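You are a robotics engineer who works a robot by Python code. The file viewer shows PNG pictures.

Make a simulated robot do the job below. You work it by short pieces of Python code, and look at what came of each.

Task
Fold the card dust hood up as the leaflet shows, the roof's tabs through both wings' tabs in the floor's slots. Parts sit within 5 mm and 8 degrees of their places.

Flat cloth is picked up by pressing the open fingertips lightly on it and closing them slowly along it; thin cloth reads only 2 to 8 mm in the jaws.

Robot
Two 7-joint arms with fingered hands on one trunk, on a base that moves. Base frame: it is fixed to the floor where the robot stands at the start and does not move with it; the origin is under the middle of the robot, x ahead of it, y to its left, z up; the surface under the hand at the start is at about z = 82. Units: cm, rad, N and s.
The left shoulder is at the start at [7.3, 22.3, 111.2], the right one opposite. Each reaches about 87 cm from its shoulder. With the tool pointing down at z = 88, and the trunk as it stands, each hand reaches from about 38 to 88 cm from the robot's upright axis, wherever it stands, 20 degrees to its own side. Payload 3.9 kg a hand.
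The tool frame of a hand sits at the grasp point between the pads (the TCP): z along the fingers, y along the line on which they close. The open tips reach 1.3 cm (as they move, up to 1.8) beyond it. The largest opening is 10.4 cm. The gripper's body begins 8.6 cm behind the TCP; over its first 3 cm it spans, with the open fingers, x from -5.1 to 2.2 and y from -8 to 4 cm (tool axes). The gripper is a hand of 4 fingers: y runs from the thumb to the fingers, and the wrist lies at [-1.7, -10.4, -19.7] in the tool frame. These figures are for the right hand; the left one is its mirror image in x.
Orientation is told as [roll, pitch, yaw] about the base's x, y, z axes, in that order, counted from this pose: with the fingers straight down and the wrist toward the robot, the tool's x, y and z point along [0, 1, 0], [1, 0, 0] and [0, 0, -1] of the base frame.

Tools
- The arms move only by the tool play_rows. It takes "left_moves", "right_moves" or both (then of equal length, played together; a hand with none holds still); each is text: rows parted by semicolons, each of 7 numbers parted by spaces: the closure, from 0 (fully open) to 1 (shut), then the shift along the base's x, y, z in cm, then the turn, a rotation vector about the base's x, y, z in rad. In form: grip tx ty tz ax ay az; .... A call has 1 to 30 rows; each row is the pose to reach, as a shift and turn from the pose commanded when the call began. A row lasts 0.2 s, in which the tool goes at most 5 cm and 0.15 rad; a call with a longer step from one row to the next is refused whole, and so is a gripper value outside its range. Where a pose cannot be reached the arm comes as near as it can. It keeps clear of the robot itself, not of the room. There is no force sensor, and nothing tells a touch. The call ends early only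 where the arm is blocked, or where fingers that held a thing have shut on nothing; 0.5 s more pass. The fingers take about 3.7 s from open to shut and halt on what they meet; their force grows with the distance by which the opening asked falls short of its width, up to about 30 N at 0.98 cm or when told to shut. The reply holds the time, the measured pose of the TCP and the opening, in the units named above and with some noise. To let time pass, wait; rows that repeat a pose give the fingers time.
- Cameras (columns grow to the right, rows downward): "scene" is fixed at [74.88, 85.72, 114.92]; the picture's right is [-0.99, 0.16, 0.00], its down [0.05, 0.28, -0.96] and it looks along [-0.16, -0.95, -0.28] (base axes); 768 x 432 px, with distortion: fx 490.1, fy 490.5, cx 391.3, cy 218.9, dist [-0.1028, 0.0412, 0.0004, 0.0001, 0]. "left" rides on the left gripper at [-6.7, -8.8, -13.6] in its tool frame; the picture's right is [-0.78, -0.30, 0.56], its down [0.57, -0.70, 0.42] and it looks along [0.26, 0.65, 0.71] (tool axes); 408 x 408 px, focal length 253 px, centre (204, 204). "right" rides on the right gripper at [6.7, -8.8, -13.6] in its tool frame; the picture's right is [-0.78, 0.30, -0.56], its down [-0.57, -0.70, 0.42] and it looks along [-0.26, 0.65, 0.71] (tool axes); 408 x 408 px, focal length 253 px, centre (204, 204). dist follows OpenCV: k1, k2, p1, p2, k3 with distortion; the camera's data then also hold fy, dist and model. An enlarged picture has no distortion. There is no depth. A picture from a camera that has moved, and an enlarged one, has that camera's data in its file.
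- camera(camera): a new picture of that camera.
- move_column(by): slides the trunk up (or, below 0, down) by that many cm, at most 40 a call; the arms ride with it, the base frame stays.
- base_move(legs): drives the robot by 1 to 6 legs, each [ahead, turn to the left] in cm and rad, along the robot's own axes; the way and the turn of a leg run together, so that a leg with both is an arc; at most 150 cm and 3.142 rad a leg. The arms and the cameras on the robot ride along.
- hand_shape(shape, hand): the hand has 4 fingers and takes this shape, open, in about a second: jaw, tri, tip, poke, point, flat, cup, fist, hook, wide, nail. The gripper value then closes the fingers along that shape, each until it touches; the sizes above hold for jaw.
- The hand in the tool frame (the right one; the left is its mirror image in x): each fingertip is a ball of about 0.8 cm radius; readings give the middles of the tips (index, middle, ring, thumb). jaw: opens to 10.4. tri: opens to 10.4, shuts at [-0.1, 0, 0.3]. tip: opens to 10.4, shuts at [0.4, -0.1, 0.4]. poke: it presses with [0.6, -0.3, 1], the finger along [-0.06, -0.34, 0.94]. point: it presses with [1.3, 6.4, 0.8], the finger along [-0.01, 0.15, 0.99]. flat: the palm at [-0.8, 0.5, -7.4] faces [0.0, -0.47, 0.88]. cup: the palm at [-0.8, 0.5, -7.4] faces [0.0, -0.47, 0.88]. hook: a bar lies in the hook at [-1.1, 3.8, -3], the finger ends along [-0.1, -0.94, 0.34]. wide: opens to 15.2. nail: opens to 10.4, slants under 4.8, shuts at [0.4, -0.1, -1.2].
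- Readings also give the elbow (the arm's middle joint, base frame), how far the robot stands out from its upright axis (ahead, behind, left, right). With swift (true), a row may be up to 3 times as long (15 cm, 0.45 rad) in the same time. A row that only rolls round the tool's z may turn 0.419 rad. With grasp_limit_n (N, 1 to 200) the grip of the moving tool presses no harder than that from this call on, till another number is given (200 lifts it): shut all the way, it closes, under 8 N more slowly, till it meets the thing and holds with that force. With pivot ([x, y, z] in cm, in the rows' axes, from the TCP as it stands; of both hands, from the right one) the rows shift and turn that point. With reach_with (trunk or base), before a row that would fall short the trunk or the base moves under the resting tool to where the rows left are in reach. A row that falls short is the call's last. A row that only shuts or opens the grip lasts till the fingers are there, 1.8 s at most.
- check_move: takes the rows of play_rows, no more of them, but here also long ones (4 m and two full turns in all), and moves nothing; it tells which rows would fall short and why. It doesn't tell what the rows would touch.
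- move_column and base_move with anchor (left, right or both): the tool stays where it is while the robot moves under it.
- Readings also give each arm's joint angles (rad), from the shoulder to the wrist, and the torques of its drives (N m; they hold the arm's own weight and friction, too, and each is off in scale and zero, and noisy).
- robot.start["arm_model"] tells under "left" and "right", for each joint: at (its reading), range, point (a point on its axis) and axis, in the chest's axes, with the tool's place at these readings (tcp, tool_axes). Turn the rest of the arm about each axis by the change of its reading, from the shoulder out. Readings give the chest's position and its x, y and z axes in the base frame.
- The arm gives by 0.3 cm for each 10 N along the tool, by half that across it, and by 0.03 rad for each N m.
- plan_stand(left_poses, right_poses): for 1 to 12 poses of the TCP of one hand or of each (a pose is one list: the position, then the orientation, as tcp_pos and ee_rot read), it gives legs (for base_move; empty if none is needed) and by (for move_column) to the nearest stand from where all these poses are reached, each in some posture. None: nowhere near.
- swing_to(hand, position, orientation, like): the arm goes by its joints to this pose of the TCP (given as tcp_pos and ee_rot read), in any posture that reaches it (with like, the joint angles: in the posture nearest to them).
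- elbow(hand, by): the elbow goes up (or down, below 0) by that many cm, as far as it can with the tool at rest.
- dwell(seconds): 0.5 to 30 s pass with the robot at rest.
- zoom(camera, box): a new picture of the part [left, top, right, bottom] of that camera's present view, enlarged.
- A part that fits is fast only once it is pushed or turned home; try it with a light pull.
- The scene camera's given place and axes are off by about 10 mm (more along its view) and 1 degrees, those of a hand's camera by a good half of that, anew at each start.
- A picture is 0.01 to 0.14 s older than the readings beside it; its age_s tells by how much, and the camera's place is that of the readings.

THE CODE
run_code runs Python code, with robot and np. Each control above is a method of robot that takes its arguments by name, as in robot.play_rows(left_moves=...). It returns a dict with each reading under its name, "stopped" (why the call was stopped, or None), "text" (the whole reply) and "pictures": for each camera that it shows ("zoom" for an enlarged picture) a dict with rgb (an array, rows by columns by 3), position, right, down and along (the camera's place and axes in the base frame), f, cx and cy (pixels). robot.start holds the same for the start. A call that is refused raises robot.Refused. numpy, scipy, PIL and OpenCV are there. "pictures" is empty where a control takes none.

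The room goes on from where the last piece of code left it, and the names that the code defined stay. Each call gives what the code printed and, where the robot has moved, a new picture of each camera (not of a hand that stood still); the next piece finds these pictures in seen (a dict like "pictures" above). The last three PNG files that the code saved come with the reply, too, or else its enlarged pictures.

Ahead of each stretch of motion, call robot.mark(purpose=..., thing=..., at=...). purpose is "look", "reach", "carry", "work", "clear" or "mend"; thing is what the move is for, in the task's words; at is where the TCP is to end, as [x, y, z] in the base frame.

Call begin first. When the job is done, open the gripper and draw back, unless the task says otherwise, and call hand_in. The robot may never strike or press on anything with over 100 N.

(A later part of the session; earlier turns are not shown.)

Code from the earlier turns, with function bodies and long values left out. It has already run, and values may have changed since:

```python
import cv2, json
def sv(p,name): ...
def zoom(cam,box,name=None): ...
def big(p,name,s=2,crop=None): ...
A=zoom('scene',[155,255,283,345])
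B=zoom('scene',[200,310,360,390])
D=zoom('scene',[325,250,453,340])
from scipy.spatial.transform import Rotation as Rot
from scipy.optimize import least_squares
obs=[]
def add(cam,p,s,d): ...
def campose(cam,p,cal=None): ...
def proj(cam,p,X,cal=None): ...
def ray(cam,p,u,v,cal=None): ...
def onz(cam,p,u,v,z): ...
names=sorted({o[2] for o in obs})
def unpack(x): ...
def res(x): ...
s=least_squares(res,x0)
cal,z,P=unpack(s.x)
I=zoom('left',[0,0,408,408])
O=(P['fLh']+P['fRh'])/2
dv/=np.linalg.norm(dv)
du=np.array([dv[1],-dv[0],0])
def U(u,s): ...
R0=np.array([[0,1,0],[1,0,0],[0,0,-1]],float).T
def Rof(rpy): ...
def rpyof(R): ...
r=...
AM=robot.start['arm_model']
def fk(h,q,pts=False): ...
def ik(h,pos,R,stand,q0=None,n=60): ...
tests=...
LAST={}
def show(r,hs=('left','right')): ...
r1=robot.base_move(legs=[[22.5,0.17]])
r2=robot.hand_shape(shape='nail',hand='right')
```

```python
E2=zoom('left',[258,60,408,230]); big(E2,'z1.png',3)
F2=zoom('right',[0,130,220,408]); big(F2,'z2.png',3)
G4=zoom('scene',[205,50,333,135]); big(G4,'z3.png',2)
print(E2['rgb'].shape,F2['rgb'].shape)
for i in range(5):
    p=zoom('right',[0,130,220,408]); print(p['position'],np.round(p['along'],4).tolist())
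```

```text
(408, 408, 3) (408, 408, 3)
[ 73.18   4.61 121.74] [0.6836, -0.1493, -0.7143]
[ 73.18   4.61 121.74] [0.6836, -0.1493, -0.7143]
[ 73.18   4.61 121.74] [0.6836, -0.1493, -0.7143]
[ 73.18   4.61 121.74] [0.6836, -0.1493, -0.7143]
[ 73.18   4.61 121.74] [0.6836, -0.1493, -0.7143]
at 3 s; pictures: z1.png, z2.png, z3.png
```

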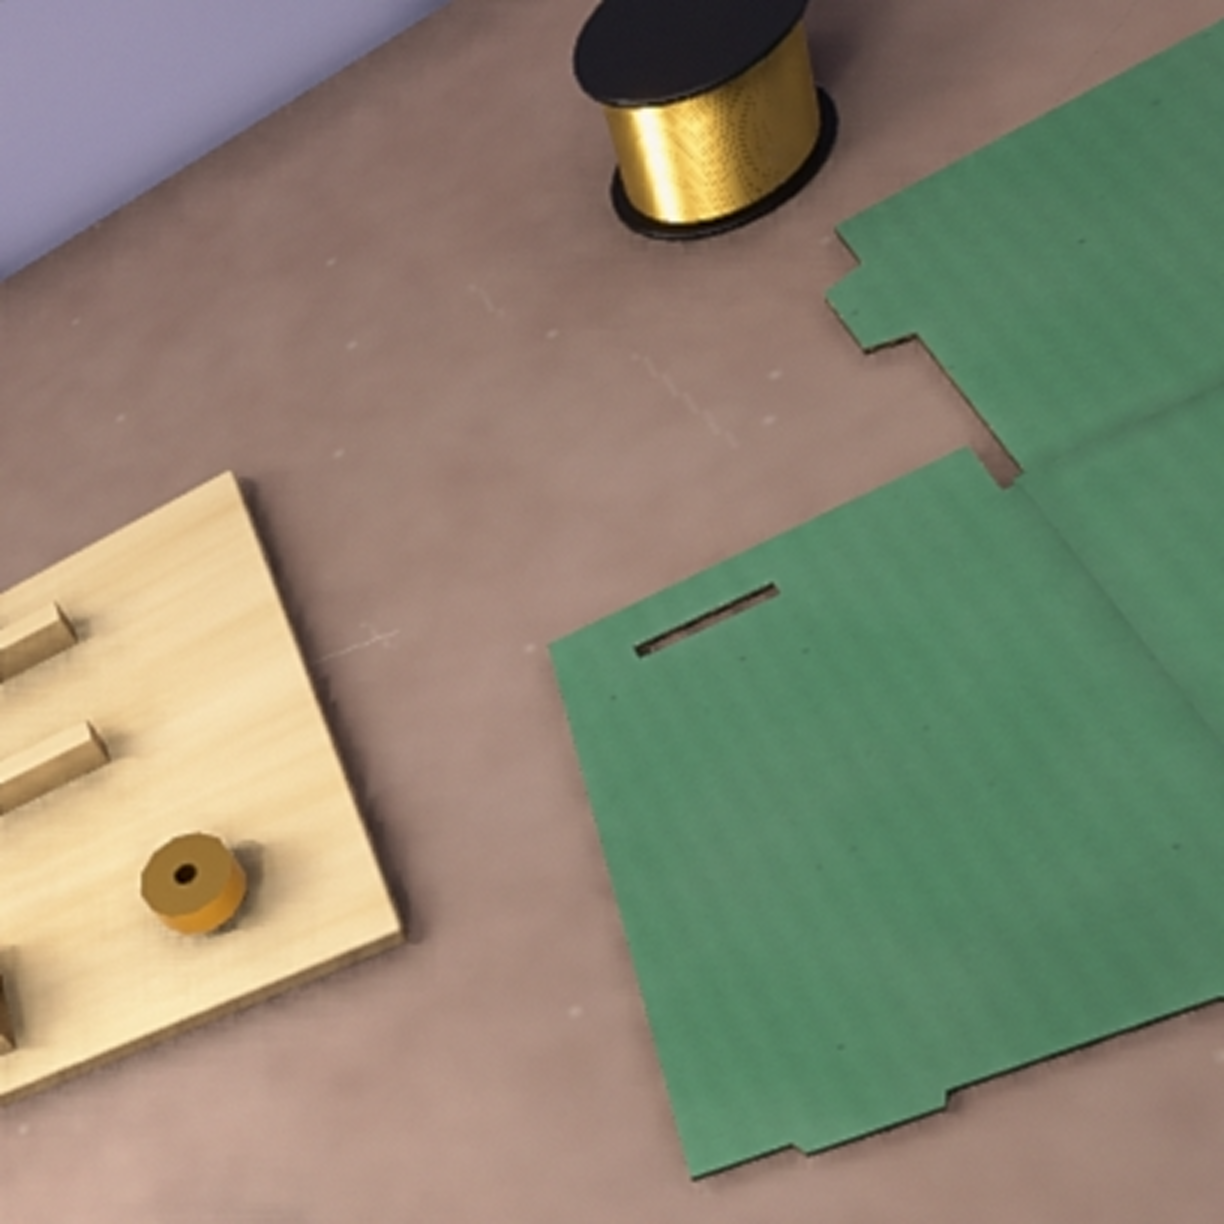

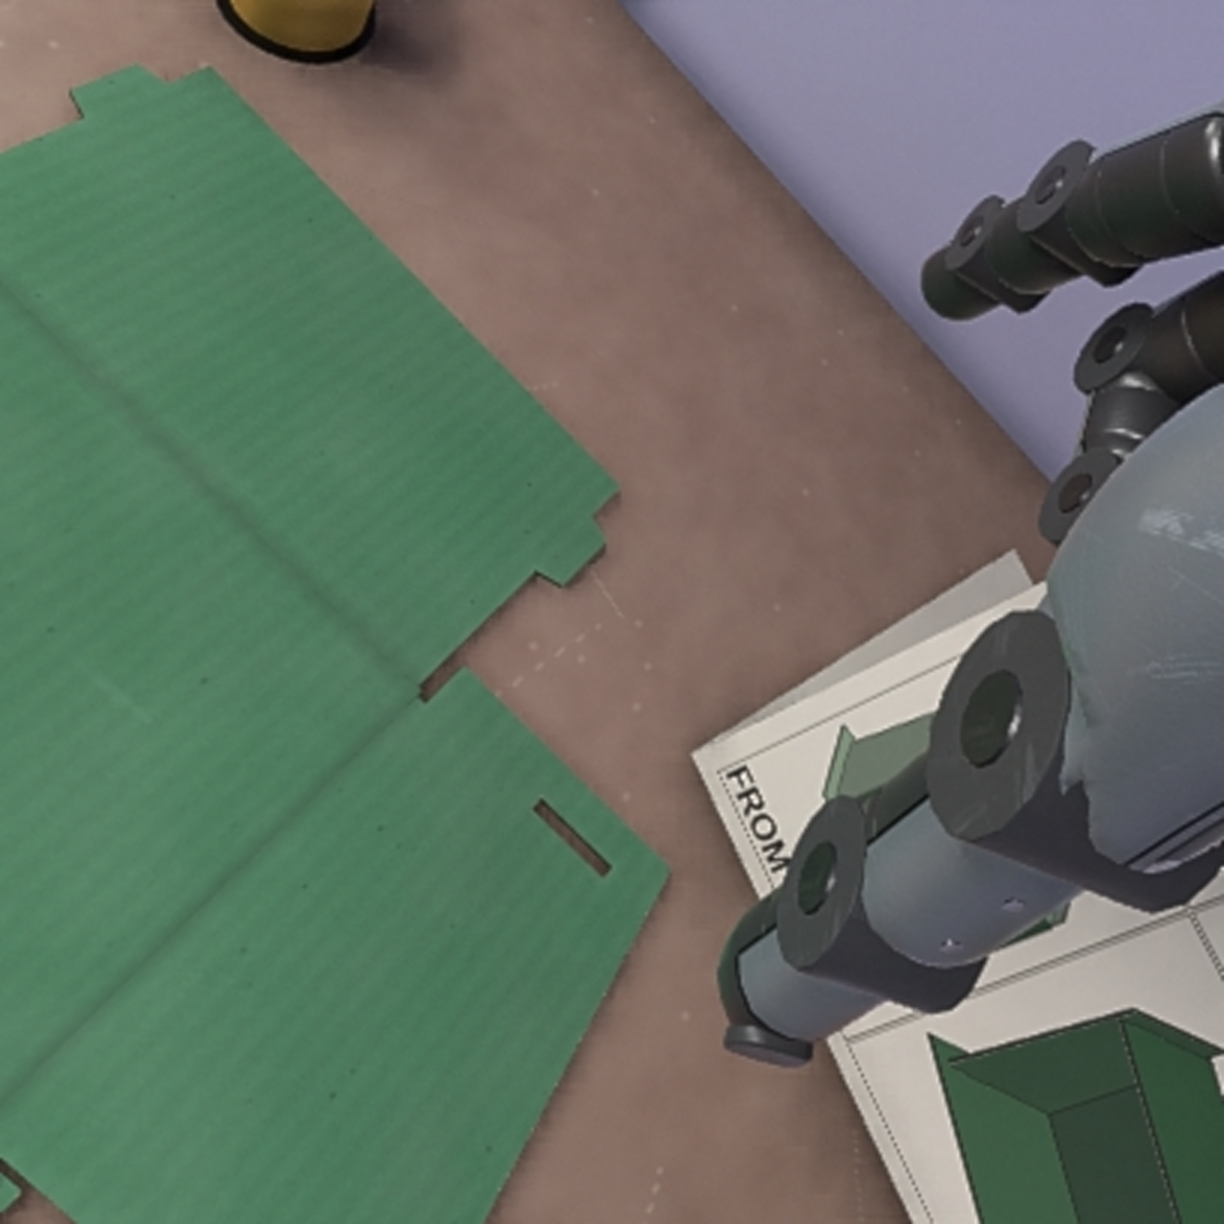

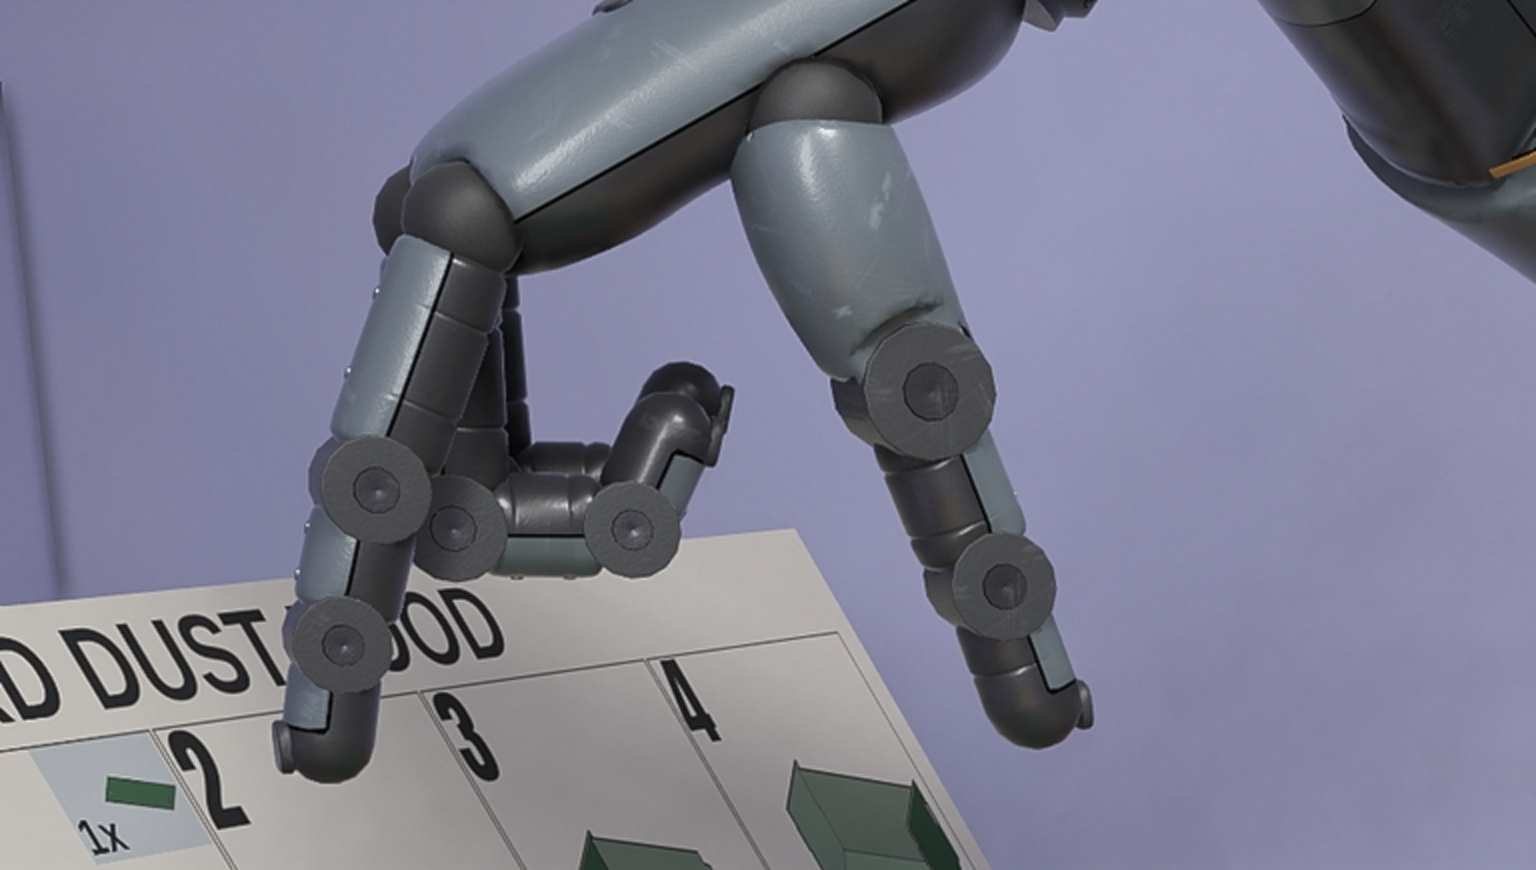

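```python
add('left',E2,3,dict(roofL=(836,227),tLbf=(861,261),tLtf=(826,295),tLtn=(864,349),tLbn=(917,333),wLif=(970,446),wLof=(548,645),wLon=(692,1175),wLt4=(792,1142),wLt3=(807,1152),wLt2=(947,1106),wLt1=(948,1090),sL4=(633,647),sL1=(773,582),sL2=(780,593),sL3=(640,658)))
add('right',F2,3,dict(roofL=(211,65),roofR=(620,491),tRbf=(594,516),tRtf=(606,546),tRtn=(564,586),tRbn=(536,570),wRif=(467,667),wRof=(670,872),tLtf=(138,64),tLtn=(70,90),tLbn=(84,119),tLbf=(168,82),sR1=(541,798),sR2=(532,807),sR3=(603,877),sR4=(612,868)))
s=least_squares(res,s.x); cal,z,P=unpack(s.x); CAL=cal; print(cal,z,np.sqrt(np.mean(s.fun**2)))
def frame():
    global O,du,dv,YAW
    O=(P['fLh']+P['fRh'])/2-[0,0,.25]
    dv=(P['fLh']-P['fRh'])+(P['fLn']-P['fRn'])+(P['roofL']-P['roofR'])+(P['wLon']-P['wRon'])+(P['wLof']-P['wRof']); dv/=np.linalg.norm(dv); du=np.array([dv[1],-dv[0],0]); YAW=np.arctan2(du[1],du[0]); print('frame',O,YAW)
frame()
def W(u,v,h): return O+u*du+v*dv+np.array([0,0,h])
def Cc(X): d=np.asarray(X)-O; return np.array([d@du,d@dv,d[2]])
def RC(roll=0,pitch=0,yaw=0): return Rof([np.radians(roll),np.radians(pitch),np.radians(yaw)+YAW])
CMD={h:[(np.array(r1[h+'_tcp_pos'])+r2[h+'_tcp_pos'])/2,Rof([0,0,.1738]),0.] for h in('left','right')}
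def lerp(a,b,t):
    return [a[0]+(b[0]-a[0])*t, Rot.from_rotvec(Rot.from_matrix(b[1]@a[1].T).as_rotvec()*t).as_matrix()@a[1], a[2]+(b[2]-a[2])*t]
def ease(t): return .5-.5*np.cos(np.pi*t)
def line(a,b,n,e=ease): return [lerp(a,b,e((i+1)/n)) for i in range(n)]
def bez(a,ctrl,b,n,rs=(0,1),gs=(0,1)):
    out=[]; from math import comb
    pts=[a[0]]+[np.asarray(c,float) for c in ctrl]+[b[0]]; m=len(pts)-1
    for i in range(n):
        t=ease((i+1)/n); p=sum(comb(m,k)*t**k*(1-t)**(m-k)*pts[k] for k in range(m+1))
        tr=ease(np.clip(((i+1)/n-rs[0])/(rs[1]-rs[0]),0,1)); tg=np.clip(((i+1)/n-gs[0])/(gs[1]-gs[0]),0,1)
        out.append([p,lerp(a,b,tr)[1],a[2]+(b[2]-a[2])*tg])
    return out
def rows(h,path):
    p0,Rc,_=CMD[h]
    return '; '.join('%.4f '%g+' '.join('%.4f'%x for x in np.r_[p-p0,Rot.from_matrix(R@Rc.T).as_rotvec()]) for p,R,g in path)
def kw(left,right):
    n=max(len(left or []),len(right or [])); k={}
    for h,pa in(('left',left),('right',right)):
        if pa: k[h+'_moves']=rows(h,pa+[pa[-1]]*(n-len(pa)))
    return k
def chk(left=None,right=None): print(robot.check_move(**kw(left,right))['text'])
LOG=[]
def tips(h,r=None):
    r=r or LAST; return np.array(r[h+'_tcp_pos'])+np.array(r[h+'_fingertips'])@Rof(r[h+'_ee_rot']).T
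def go(left=None,right=None,quiet=False,**o):
    r=robot.play_rows(**kw(left,right),**o)
    for h,pa in(('left',left),('right',right)):
        if pa: CMD[h]=[np.array(pa[-1][0]),pa[-1][1],pa[-1][2]]
    LAST.update(r); LOG.append(({h:list(CMD[h]) for h in CMD},{k:v for k,v in r.items() if k!='pictures'}))
    if r['stopped']: print('STOPPED',r['text'])
    if not quiet:
        for h in('left','right'):
            print(h,'tcp',Cc(r[h+'_tcp_pos']),'err',Cc(r[h+'_tcp_pos'])-Cc(CMD[h][0]),np.round(Rot.from_matrix(Rof(r[h+'_ee_rot'])@CMD[h][1].T).as_rotvec()*1000),'w',r[h+'_width'],'tips',r[h+'_fingertips'],'\n   q',r[h+'_joint angles'],'tau',r[h+'_joint torques'])
    return r
Rr=RC(0,8,0); tR=[W(23.5,-4,5),Rr,.6]
Rl=RC(0,0,-70); tL=[W(1.5,5,5),Rl,0.]
pR=bez(CMD['right'],[W(22,-5,20)],tR,15,gs=(0,.8)); pL=bez(CMD['left'],[W(0,10,22)],tL,15)
chk(pL,pR)
```

```text
{'scene': array([-0.44,  0.43,  0.29,  0.  ,  0.01,  0.01]), 'left': array([ 0.06, -0.51, -0.18,  0.01,  0.01,  0.  ]), 'right': array([-0.39, -0.16, -0.2 , -0.  ,  0.01, -0.01])} 81.99894157313696 0.6152537876861737
frame [71.1  14.18 81.75] -0.07430398990777375
every row is in reach
left fingertips at the last pose, as now bent (base frame): [[73.5, 13.1, 86.5], [75.7, 13.6, 86.4], [78.0, 14.3, 86.8], [71.4, 24.9, 86.7]]
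right fingertips at the last pose, as now bent (base frame): [[99.9, 9.2, 85.7], [94.4, 7.3, 91.2], [94.0, 5.5, 92.0], [88.2, 8.9, 87.6]]
at 3 s; pictures: scene
```

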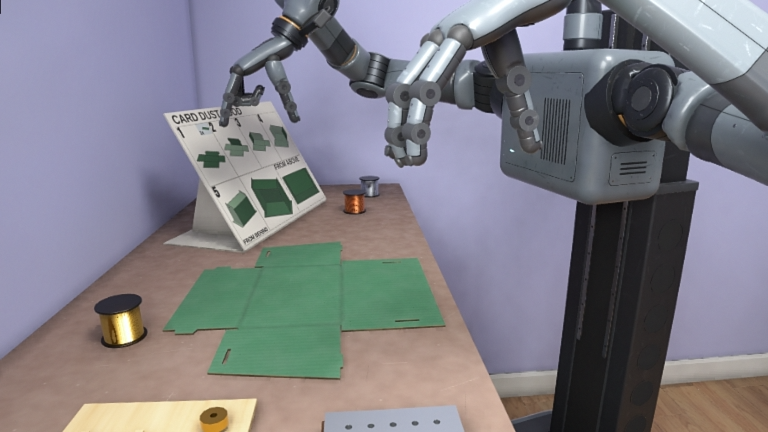

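```python
robot.mark(purpose='reach',thing='roof of the card dust hood',at=list(map(float,tR[0])))
r=go(pL,pR)
def zat(cam,X,w,name=None,s=2):
    p=robot.camera(camera=cam)['pictures'][cam]; c=proj(cam,p,X); Hh,Ww=p['rgb'].shape[:2]; hh=w*Hh/Ww
    x0=int(np.clip(c[0]-w/2,0,Ww-w)); y0=int(np.clip(c[1]-hh/2,0,Hh-hh))
    q=zoom(cam,[x0,y0,x0+w,y0+int(hh)])
    if name: big(q,name,s)
    return q
S1=zat('scene',CMD['right'][0]+[0,0,1],110,'z1.png')
F3=zoom('right',[0,0,408,408]); big(F3,'z2.png',3)
E3=zoom('left',[0,0,408,408]); big(E3,'z3.png',3)
print((proj('scene',S1,tips('right'))+.5)*2-.5,(proj('right',F3,tips('right'))+.5)*3-.5,(proj('left',E3,tips('left'))+.5)*3-.5,S1['f'])
```

```text
Traceback (most recent call last):
  File "code13", line 2, in <module>
    r=go(pL,pR)
  File "code12", line 38, in go
    r=robot.play_rows(**kw(left,right),**o)
Refused: row 8 steps farther than a row can; nothing moved
at 3 s; pictures: scene
```

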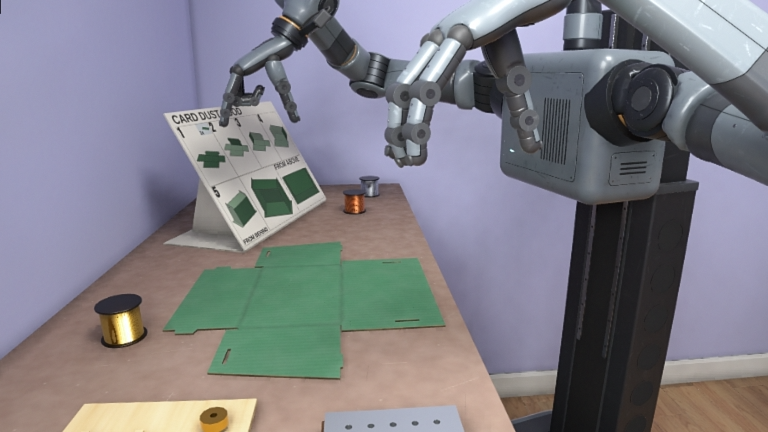

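```python
pR=bez(CMD['right'],[W(22,-5,20)],tR,18,gs=(0,.8)); pL=bez(CMD['left'],[W(0,10,22)],tL,18)
robot.mark(purpose='reach',thing='roof of the card dust hood',at=list(map(float,tR[0])))
r=go(pL,pR)
def zat(cam,X,w,name=None,s=2):
    p=robot.camera(camera=cam)['pictures'][cam]; c=proj(cam,p,X); Hh,Ww=p['rgb'].shape[:2]; hh=w*Hh/Ww
    x0=int(np.clip(c[0]-w/2,0,Ww-w)); y0=int(np.clip(c[1]-hh/2,0,Hh-hh))
    q=zoom(cam,[x0,y0,x0+w,y0+int(hh)])
    if name: big(q,name,s)
    return q
S1=zat('scene',CMD['right'][0]+[0,0,1],110,'z1.png')
F3=zoom('right',[0,0,408,408]); big(F3,'z2.png',3)
E3=zoom('left',[0,0,408,408]); big(E3,'z3.png',3)
print((proj('scene',S1,tips('right'))+.5)*2-.5,(proj('right',F3,tips('right'))+.5)*3-.5,(proj('left',E3,tips('left'))+.5)*3-.5,S1['f'])
```

```text
left tcp [1.43 4.96 4.99] err [-0.07 -0.04 -0.01] [0. 2. 2.] w 10.37 tips [[-1.22, 5.92, 0.36], [1.11, 6.04, 0.43], [3.6, 6.02, 0.02], [0.0, -6.01, 0.07]] 
   q [0.714, 0.845, -0.6, 1.927, 1.485, -1.332, -0.522] tau [15.94, 4.96, 7.62, 4.07, -0.39, 0.66, 0.19]
right tcp [23.37 -3.85  5.06] err [-0.13  0.15  0.06] [ 4. -3.  6.] w 4.05 tips [[1.0, 2.74, -1.12], [-1.1, -0.22, -4.55], [-2.93, -0.7, -5.38], [0.15, -3.02, -1.3]] 
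   q [1.309, 0.494, -0.946, 0.88, -2.265, 1.307, -2.292] tau [21.17, 7.31, 8.67, 3.14, 0.2, -0.42, 0.17]
[[ 524.5   513.47]
 [ 756.42  142.59]
 [ 823.05   26.98]
 [1034.74  392.54]] [[651.67 642.87]
 [803.13 747.63]
 [902.16 807.68]
 [613.17 881.54]] [[ 575.51  596.11]
 [ 514.63  640.88]
 [ 443.14  683.51]
 [ 693.98 1077.93]] 3249.7
at 7 s; pictures: scene, right, left, z1.png, z2.png, z3.png
```

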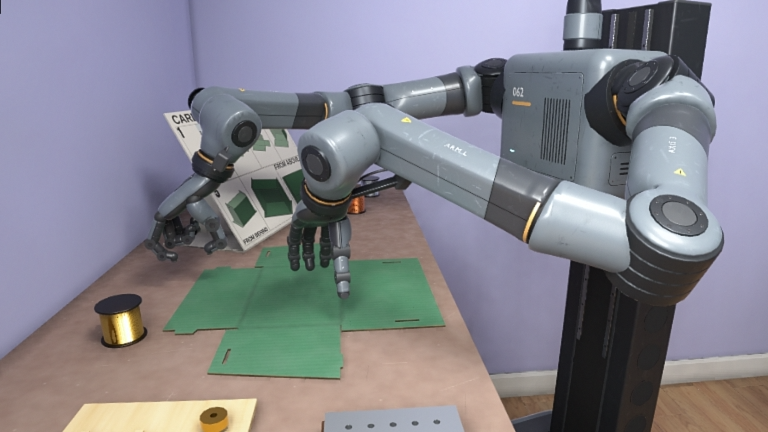

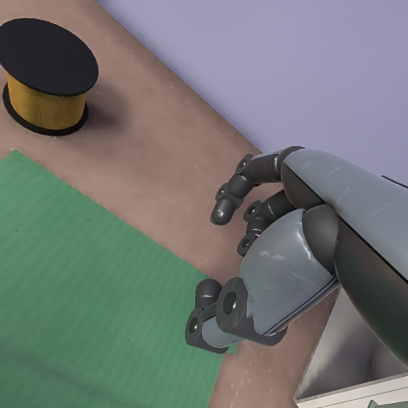

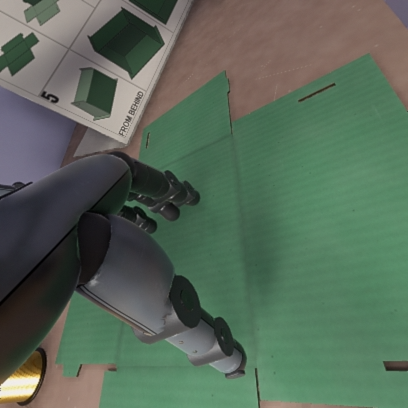

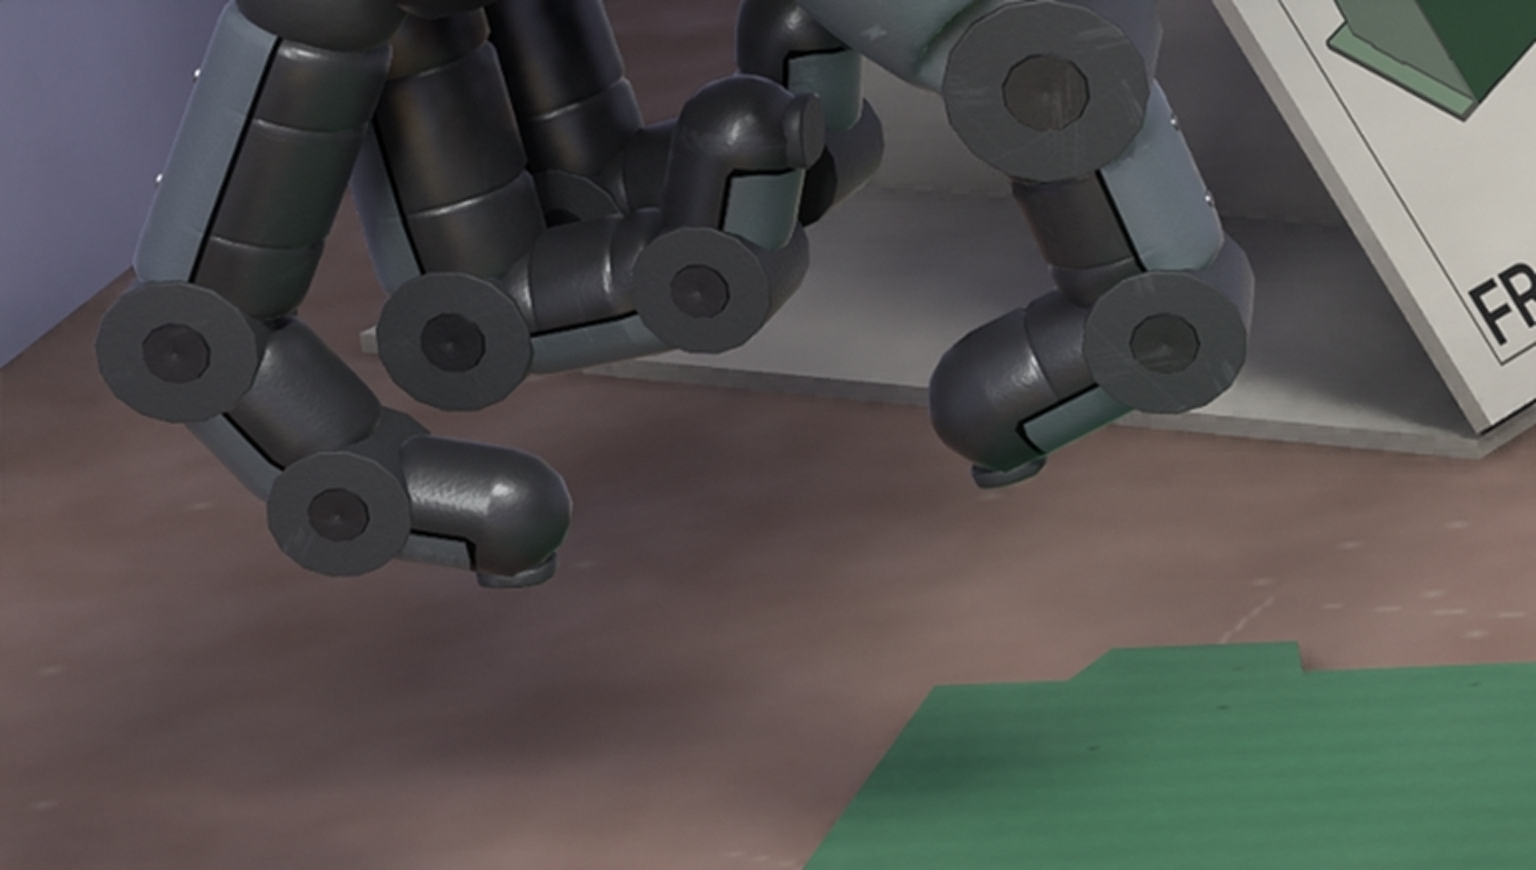

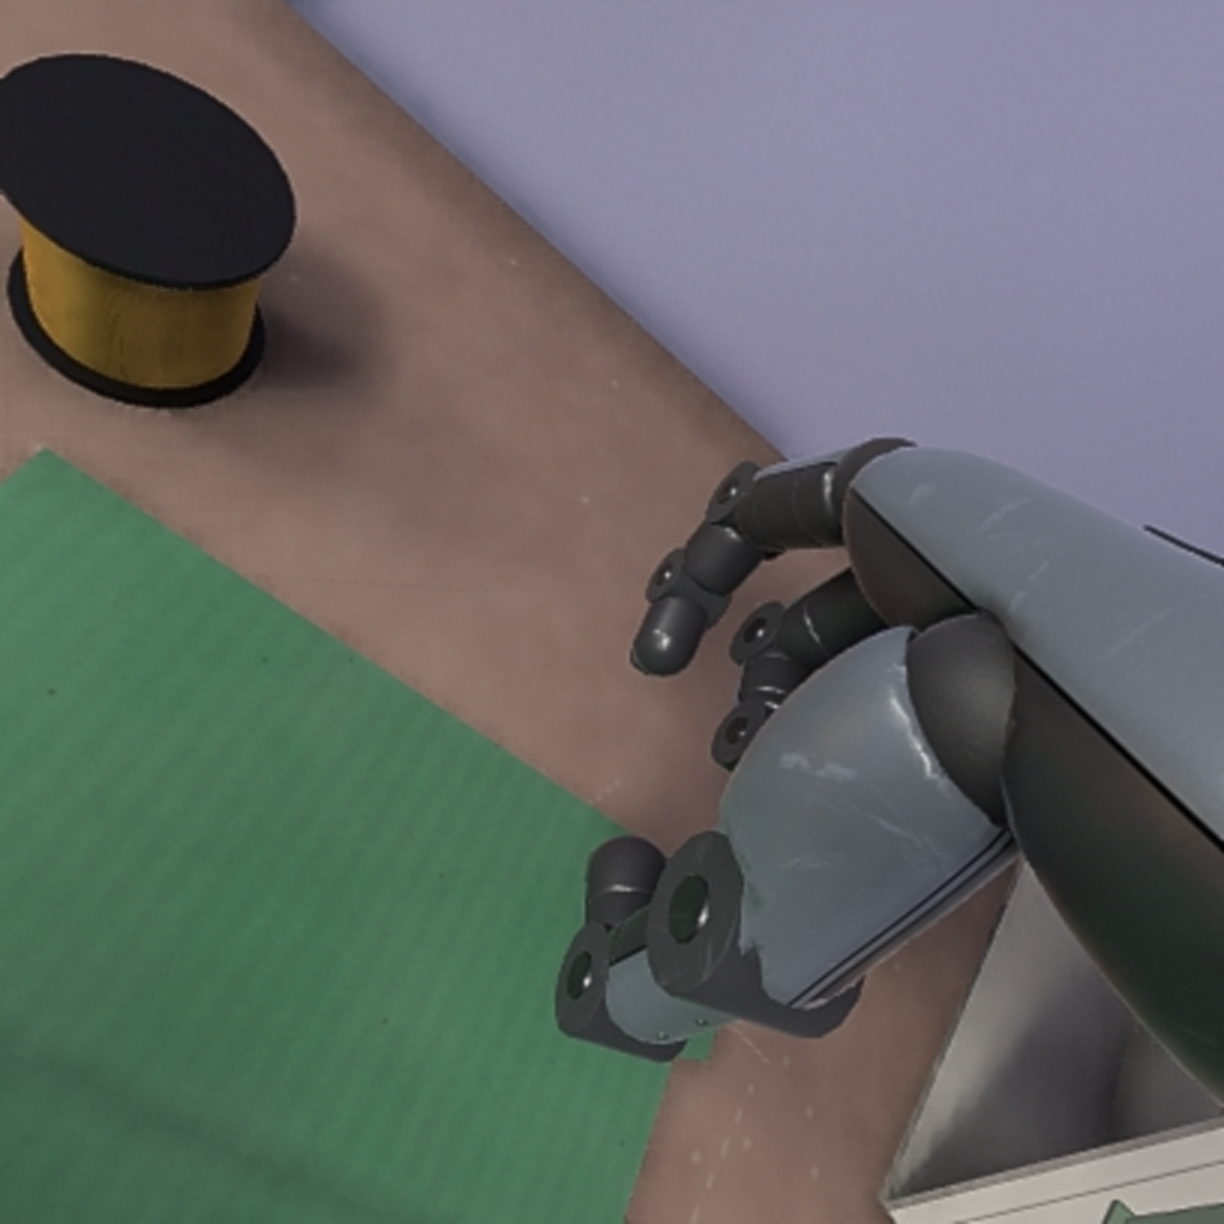

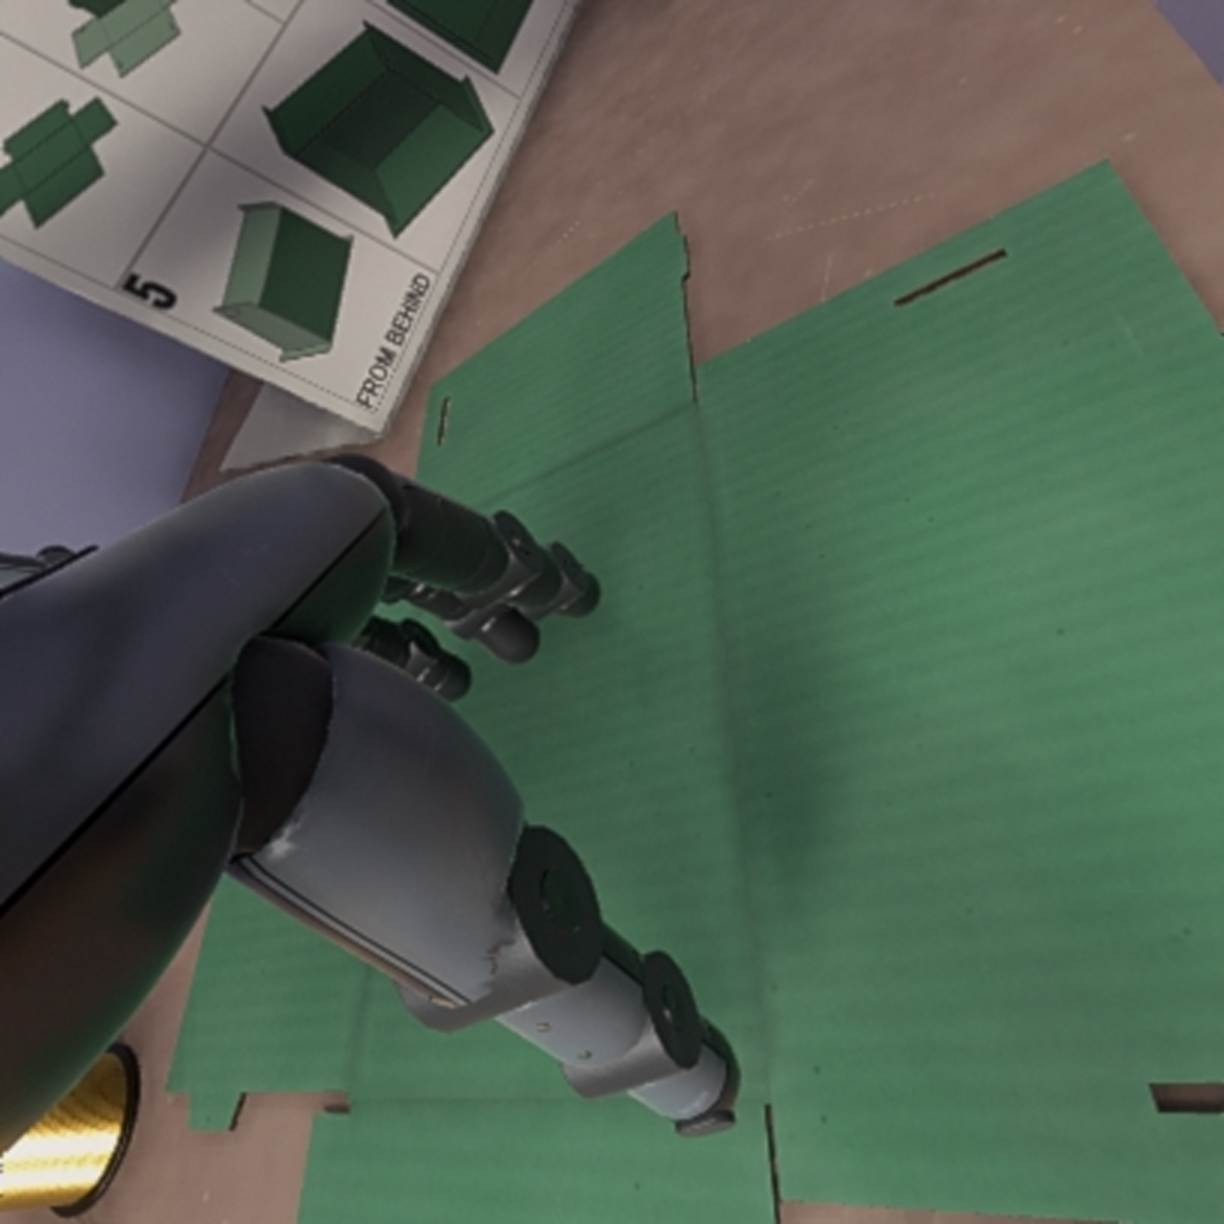

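```python
N1=zat('right',tips('right')[0],50,'z1.png',2)
N2=zat('scene',tips('right')[0],40,'z2.png',2)
print(N1['f'],N2['f'],(proj('right',N1,tips('right')[0])+.5)*2-.5,(proj('scene',N2,tips('right')[0])+.5)*2-.5)
add('left',E3,3,dict(wRon=(675,210),wRof=(432,385),fRh=(697,365),fRn=(1108,158),fsR4=(893,300),fsR3=(1003,249),fsR2=(1007,255),fsR1=(896,307),fsL1=(1149,1083),fsL4=(1158,1112),fLh=(781,1201),roofL=(167,1091),tLbf=(191,1093),tLtf=(189,1128),tLtn=(230,1130),tLbn=(241,1093),wLif=(313,1115)))
add('right',F3,3,dict(roofL=(45,448),tRtn=(709,1060)))
TIPS3={h:tips(h) for h in('left','right')}
fix=[('scene',S1,TIPS3['right'][0],U(509,2),U(511,2),4),('scene',S1,TIPS3['right'][3],U(1000,2),U(402,2),4),('right',F3,TIPS3['right'][0],U(663,3),U(644,3),1),('right',F3,TIPS3['right'][3],U(626,3),U(876,3),1),('left',E3,TIPS3['left'][0],U(573,3),U(591,3),1),('left',E3,TIPS3['left'][1],U(513,3),U(637,3),1),('left',E3,TIPS3['left'][2],U(445,3),U(676,3),1)]
def bundle():
    global CAL,P
    pics=[]; 
    for o in obs:
        if o[0]!='scene' and not any(o[1] is q for q in pics): pics.append(o[1])
    n0=19+2*len(names)
    def res2(x):
        cal,z,Pp=unpack(x); r=[]
        for c,p,k,u,v in obs:
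            cc=cal
            if c!='scene':
                i=[j for j,q in enumerate(pics) if q is p][0]; cc={c:cal[c]+x[n0+6*i:n0+6*i+6]}
            r+=list((proj(c,p,Pp[k],cc)-[u,v])/(.7 if c=='scene' else .5))
        for c,p,X,u,v,sg in fix: r+=list((proj(c,p,X,cal)-[u,v])/sg)
        r+=list(cal['scene']/[.8,.8,1.3,.012,.012,.012])
        for c in('left','right'): r+=list(cal[c]/[.4,.4,.6,.007,.007,.007])
        r+=list(x[n0:]/np.tile([.06,.06,.06,.001,.001,.001],len(pics)))
        return np.array(r)
    x0=np.r_[CAL['scene'],CAL['left'],CAL['right'],P['fLh'][2],np.concatenate([P[k][:2] for k in names]),np.zeros(6*len(pics))]
    s2=least_squares(res2,x0,loss='soft_l1',f_scale=2); CAL,z,P=unpack(s2.x); print({c:np.round(CAL[c],4).tolist() for c in CAL},z,np.sqrt(np.mean(s2.fun**2)),np.sqrt(np.diag(np.linalg.inv(s2.jac.T@s2.jac)))[18:21]); frame()
    print(s2.fun[2*len(obs):2*len(obs)+2*len(fix)]); print([(o[0],o[2],e) for o,e in zip(obs,s2.fun[:2*len(obs)].reshape(-1,2)) if abs(e).max()>2])
bundle()
for k in names: print(k,Cc(P[k])[:2],end='; ')
print(); print([Cc(t) for t in tips('right')],[Cc(t) for t in tips('left')])
```

```text
2064.9 7230.5 [430.2  431.33] [798.07 479.76]
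{'scene': [-0.169, 0.2513, 0.3207, -0.0008, 0.0064, 0.0052], 'left': [0.2111, -0.4176, -0.3779, 0.0065, 0.0013, 0.0024], 'right': [-0.612, -0.1668, -0.3281, -0.0003, 0.0052, -0.0081]} 82.17905643571837 0.6615051284736525 [0.07 0.05 0.05]
frame [70.81 14.4  81.93] -0.07393659970989566
[-1.22  0.95  1.27 -0.47 -0.19 -0.39  0.24  1.14  0.34 -0.15  0.27 -0.7  -0.64  0.34]
[('left', 'tRbf', array([2.2 , 0.44])), ('left', 'wRif', array([ 0.85, -2.66])), ('right', 'tRbf', array([-0.84,  2.94])), ('right', 'wRof', array([ 0.87, -3.51])), ('right', 'roofR', array([ 0.53, -2.62])), ('right', 'tRtf', array([ 0.31, -2.09]))]
fLh [ 0.01 12.84]; fLn [-13.98  12.84]; fRh [ -0.01 -12.84]; fRn [-14.02 -12.86]; fsL1 [-7.3 10.8]; fsL2 [-10.68  10.81]; fsL3 [-10.69  11.2 ]; fsL4 [-7.29 11.22]; fsR1 [ -7.29 -10.88]; fsR2 [-10.69 -10.86]; fsR3 [-10.68 -11.22]; fsR4 [ -7.28 -11.28]; rhL [14.04 10.88]; rhR [ 14.05 -10.73]; roofL [24.18 10.85]; roofR [ 24.21 -10.78]; sL1 [14.23 16.34]; sL2 [13.81 16.35]; sL3 [13.79 19.72]; sL4 [14.23 19.73]; sR1 [ 14.23 -16.31]; sR2 [ 13.81 -16.29]; sR3 [ 13.82 -19.64]; sR4 [ 14.25 -19.68]; tLbf [22.53 10.86]; tLbn [19.49 10.88]; tLtf [22.19 11.93]; tLtn [19.79 11.93]; tRbf [ 22.53 -10.83]; tRbn [ 19.54 -10.83]; tRtf [ 22.18 -11.91]; tRtn [ 19.83 -11.87]; wLhf [13.86 11.2 ]; wLhn [ 0.19 11.2 ]; wLif [15.54 11.41]; wLof [15.49 21.46]; wLon [ 0.21 23.63]; wLt1 [ 0.19 18.51]; wLt2 [-0.12 18.68]; wLt3 [-0.11 21.39]; wLt4 [ 0.2  21.55]; wRhf [ 13.84 -10.99]; wRhn [  0.19 -10.93]; wRif [ 15.52 -11.44]; wRof [ 15.5  -21.45]; wRon [  0.23 -23.62]; wRt1 [  0.2  -18.51]; wRt2 [ -0.12 -18.68]; wRt3 [ -0.12 -21.38]; wRt4 [  0.19 -21.57]; 
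[array([26.52, -3.05,  5.62]), array([24.07, -5.18,  9.41]), array([23.72, -7.02, 10.29]), array([20.85, -3.94,  6.58])] [array([ 2.62, -1.22,  4.45]), array([ 4.85, -0.53,  4.37]), array([7.18, 0.34, 4.78]), array([-0.34, 10.4 ,  4.75])]
at 7 s; pictures: z1.png, z2.png
```

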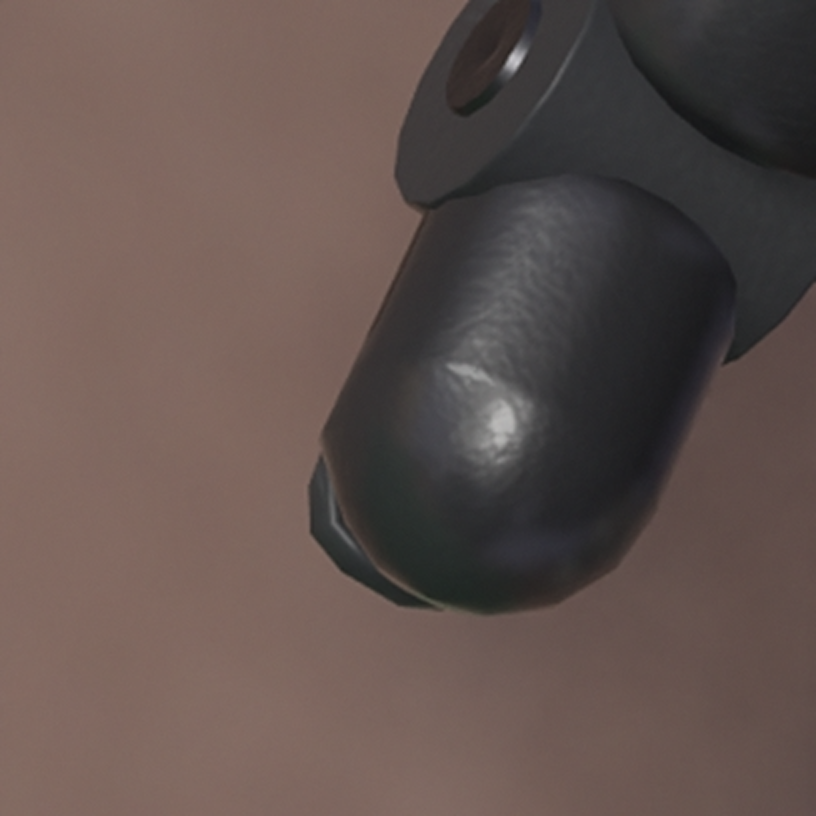

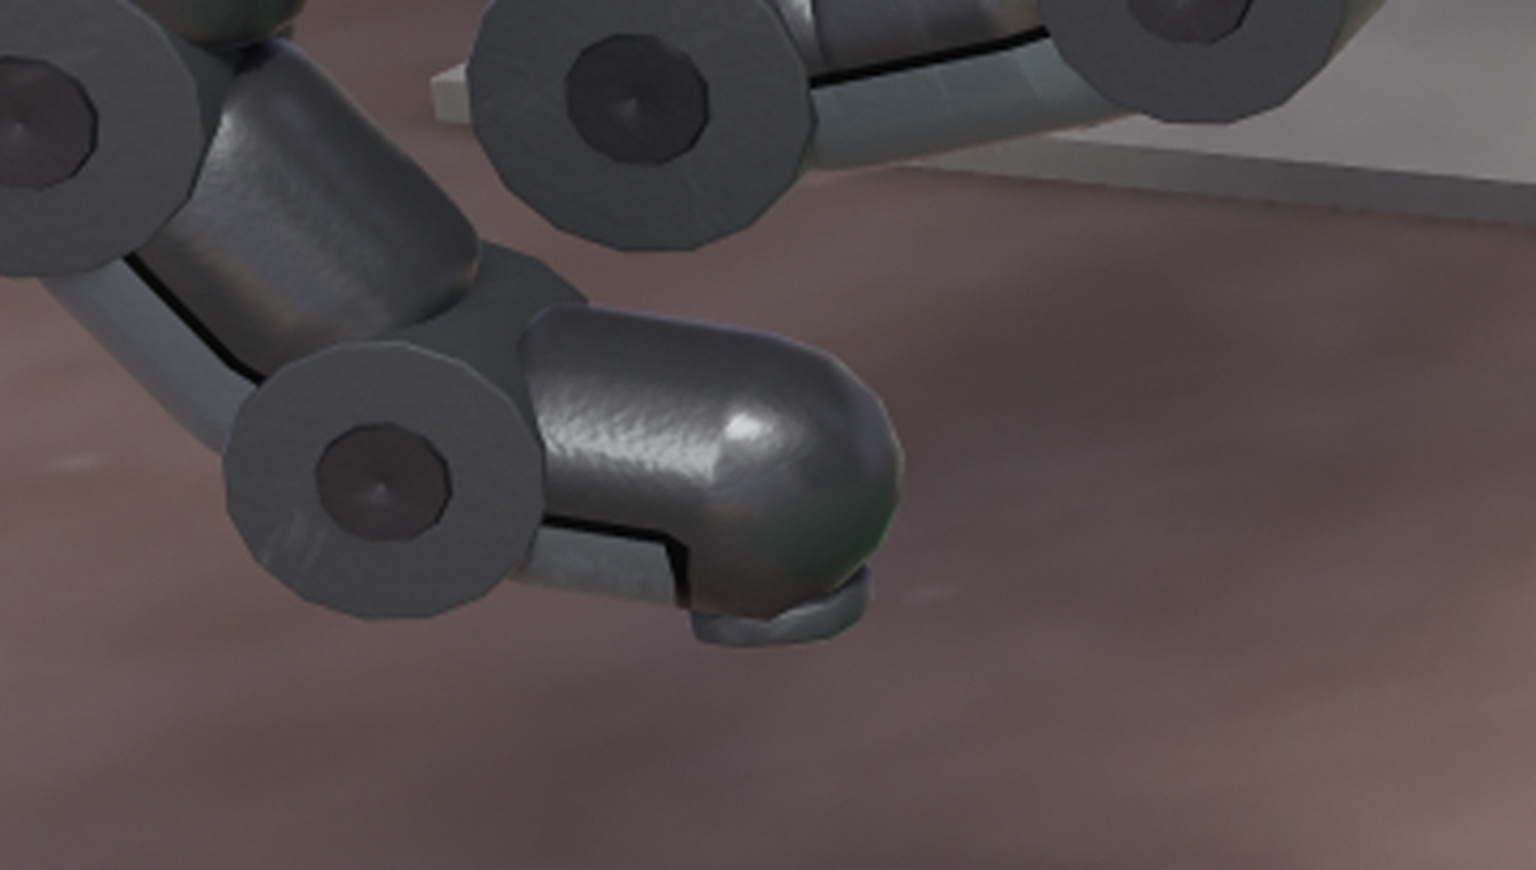

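```python
def pose(tip,c,R,g): return [W(*c)-R@np.asarray(tip,float),R,g]
nR=np.array([1.0,2.74,-1.12])
Rr=RC(0,3.5,0); Rl=RC(0,-1.5,-70)
tR=pose(nR,(25.3,-3.1,0.88),Rr,.6)
tL=pose([1.11,6.04,.43],(4.9,-.5,.25+.9-.4),Rl,0.)
robot.mark(purpose='reach',thing='roof of the card dust hood',at=list(map(float,tR[0])))
r=go(line(CMD['left'],tL,8),line(CMD['right'],tR,8))
def ctips(h): return np.array([Cc(t) for t in tips(h)])
print(ctips('right'),ctips('left'))
N1=zat('right',tips('right')[0],70,'z1.png',2)
N2=zat('scene',tips('right')[0]+[-2,0,0],70,'z2.png',2)
```

```text
left tcp [1.79 4.89 1.32] err [0.   0.09 0.3 ] [-4. -5. -4.] w 10.35 tips [[-1.22, 5.92, 0.36], [1.11, 6.04, 0.43], [3.6, 6.02, 0.02], [0.0, -6.01, 0.07]] 
   q [0.653, 0.827, -0.62, 1.897, 1.461, -1.264, -0.599] tau [11.96, 4.31, 4.91, 2.79, -0.43, 0.0, 0.17]
right tcp [22.32 -4.08  0.02] err [-0.18  0.02  0.09] [-1. -2.  1.] w 4.05 tips [[1.0, 2.74, -1.12], [-1.1, -0.22, -4.55], [-2.93, -0.7, -5.38], [0.15, -3.02, -1.3]] 
   q [1.227, 0.518, -1.023, 1.007, -2.358, 1.227, -2.147] tau [21.0, 6.94, 8.93, 2.13, 0.19, -0.32, 0.04]
[[25.12 -3.07  0.98]
 [22.37 -5.17  4.58]
 [21.94 -7.    5.44]
 [19.38 -3.93  1.5 ]] [[ 2.65 -1.1   1.14]
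 [ 4.88 -0.43  1.08]
 [ 7.21  0.45  1.5 ]
 [-0.24 10.54  1.06]]
at 10 s; pictures: scene, right, left, z1.png, z2.png
```

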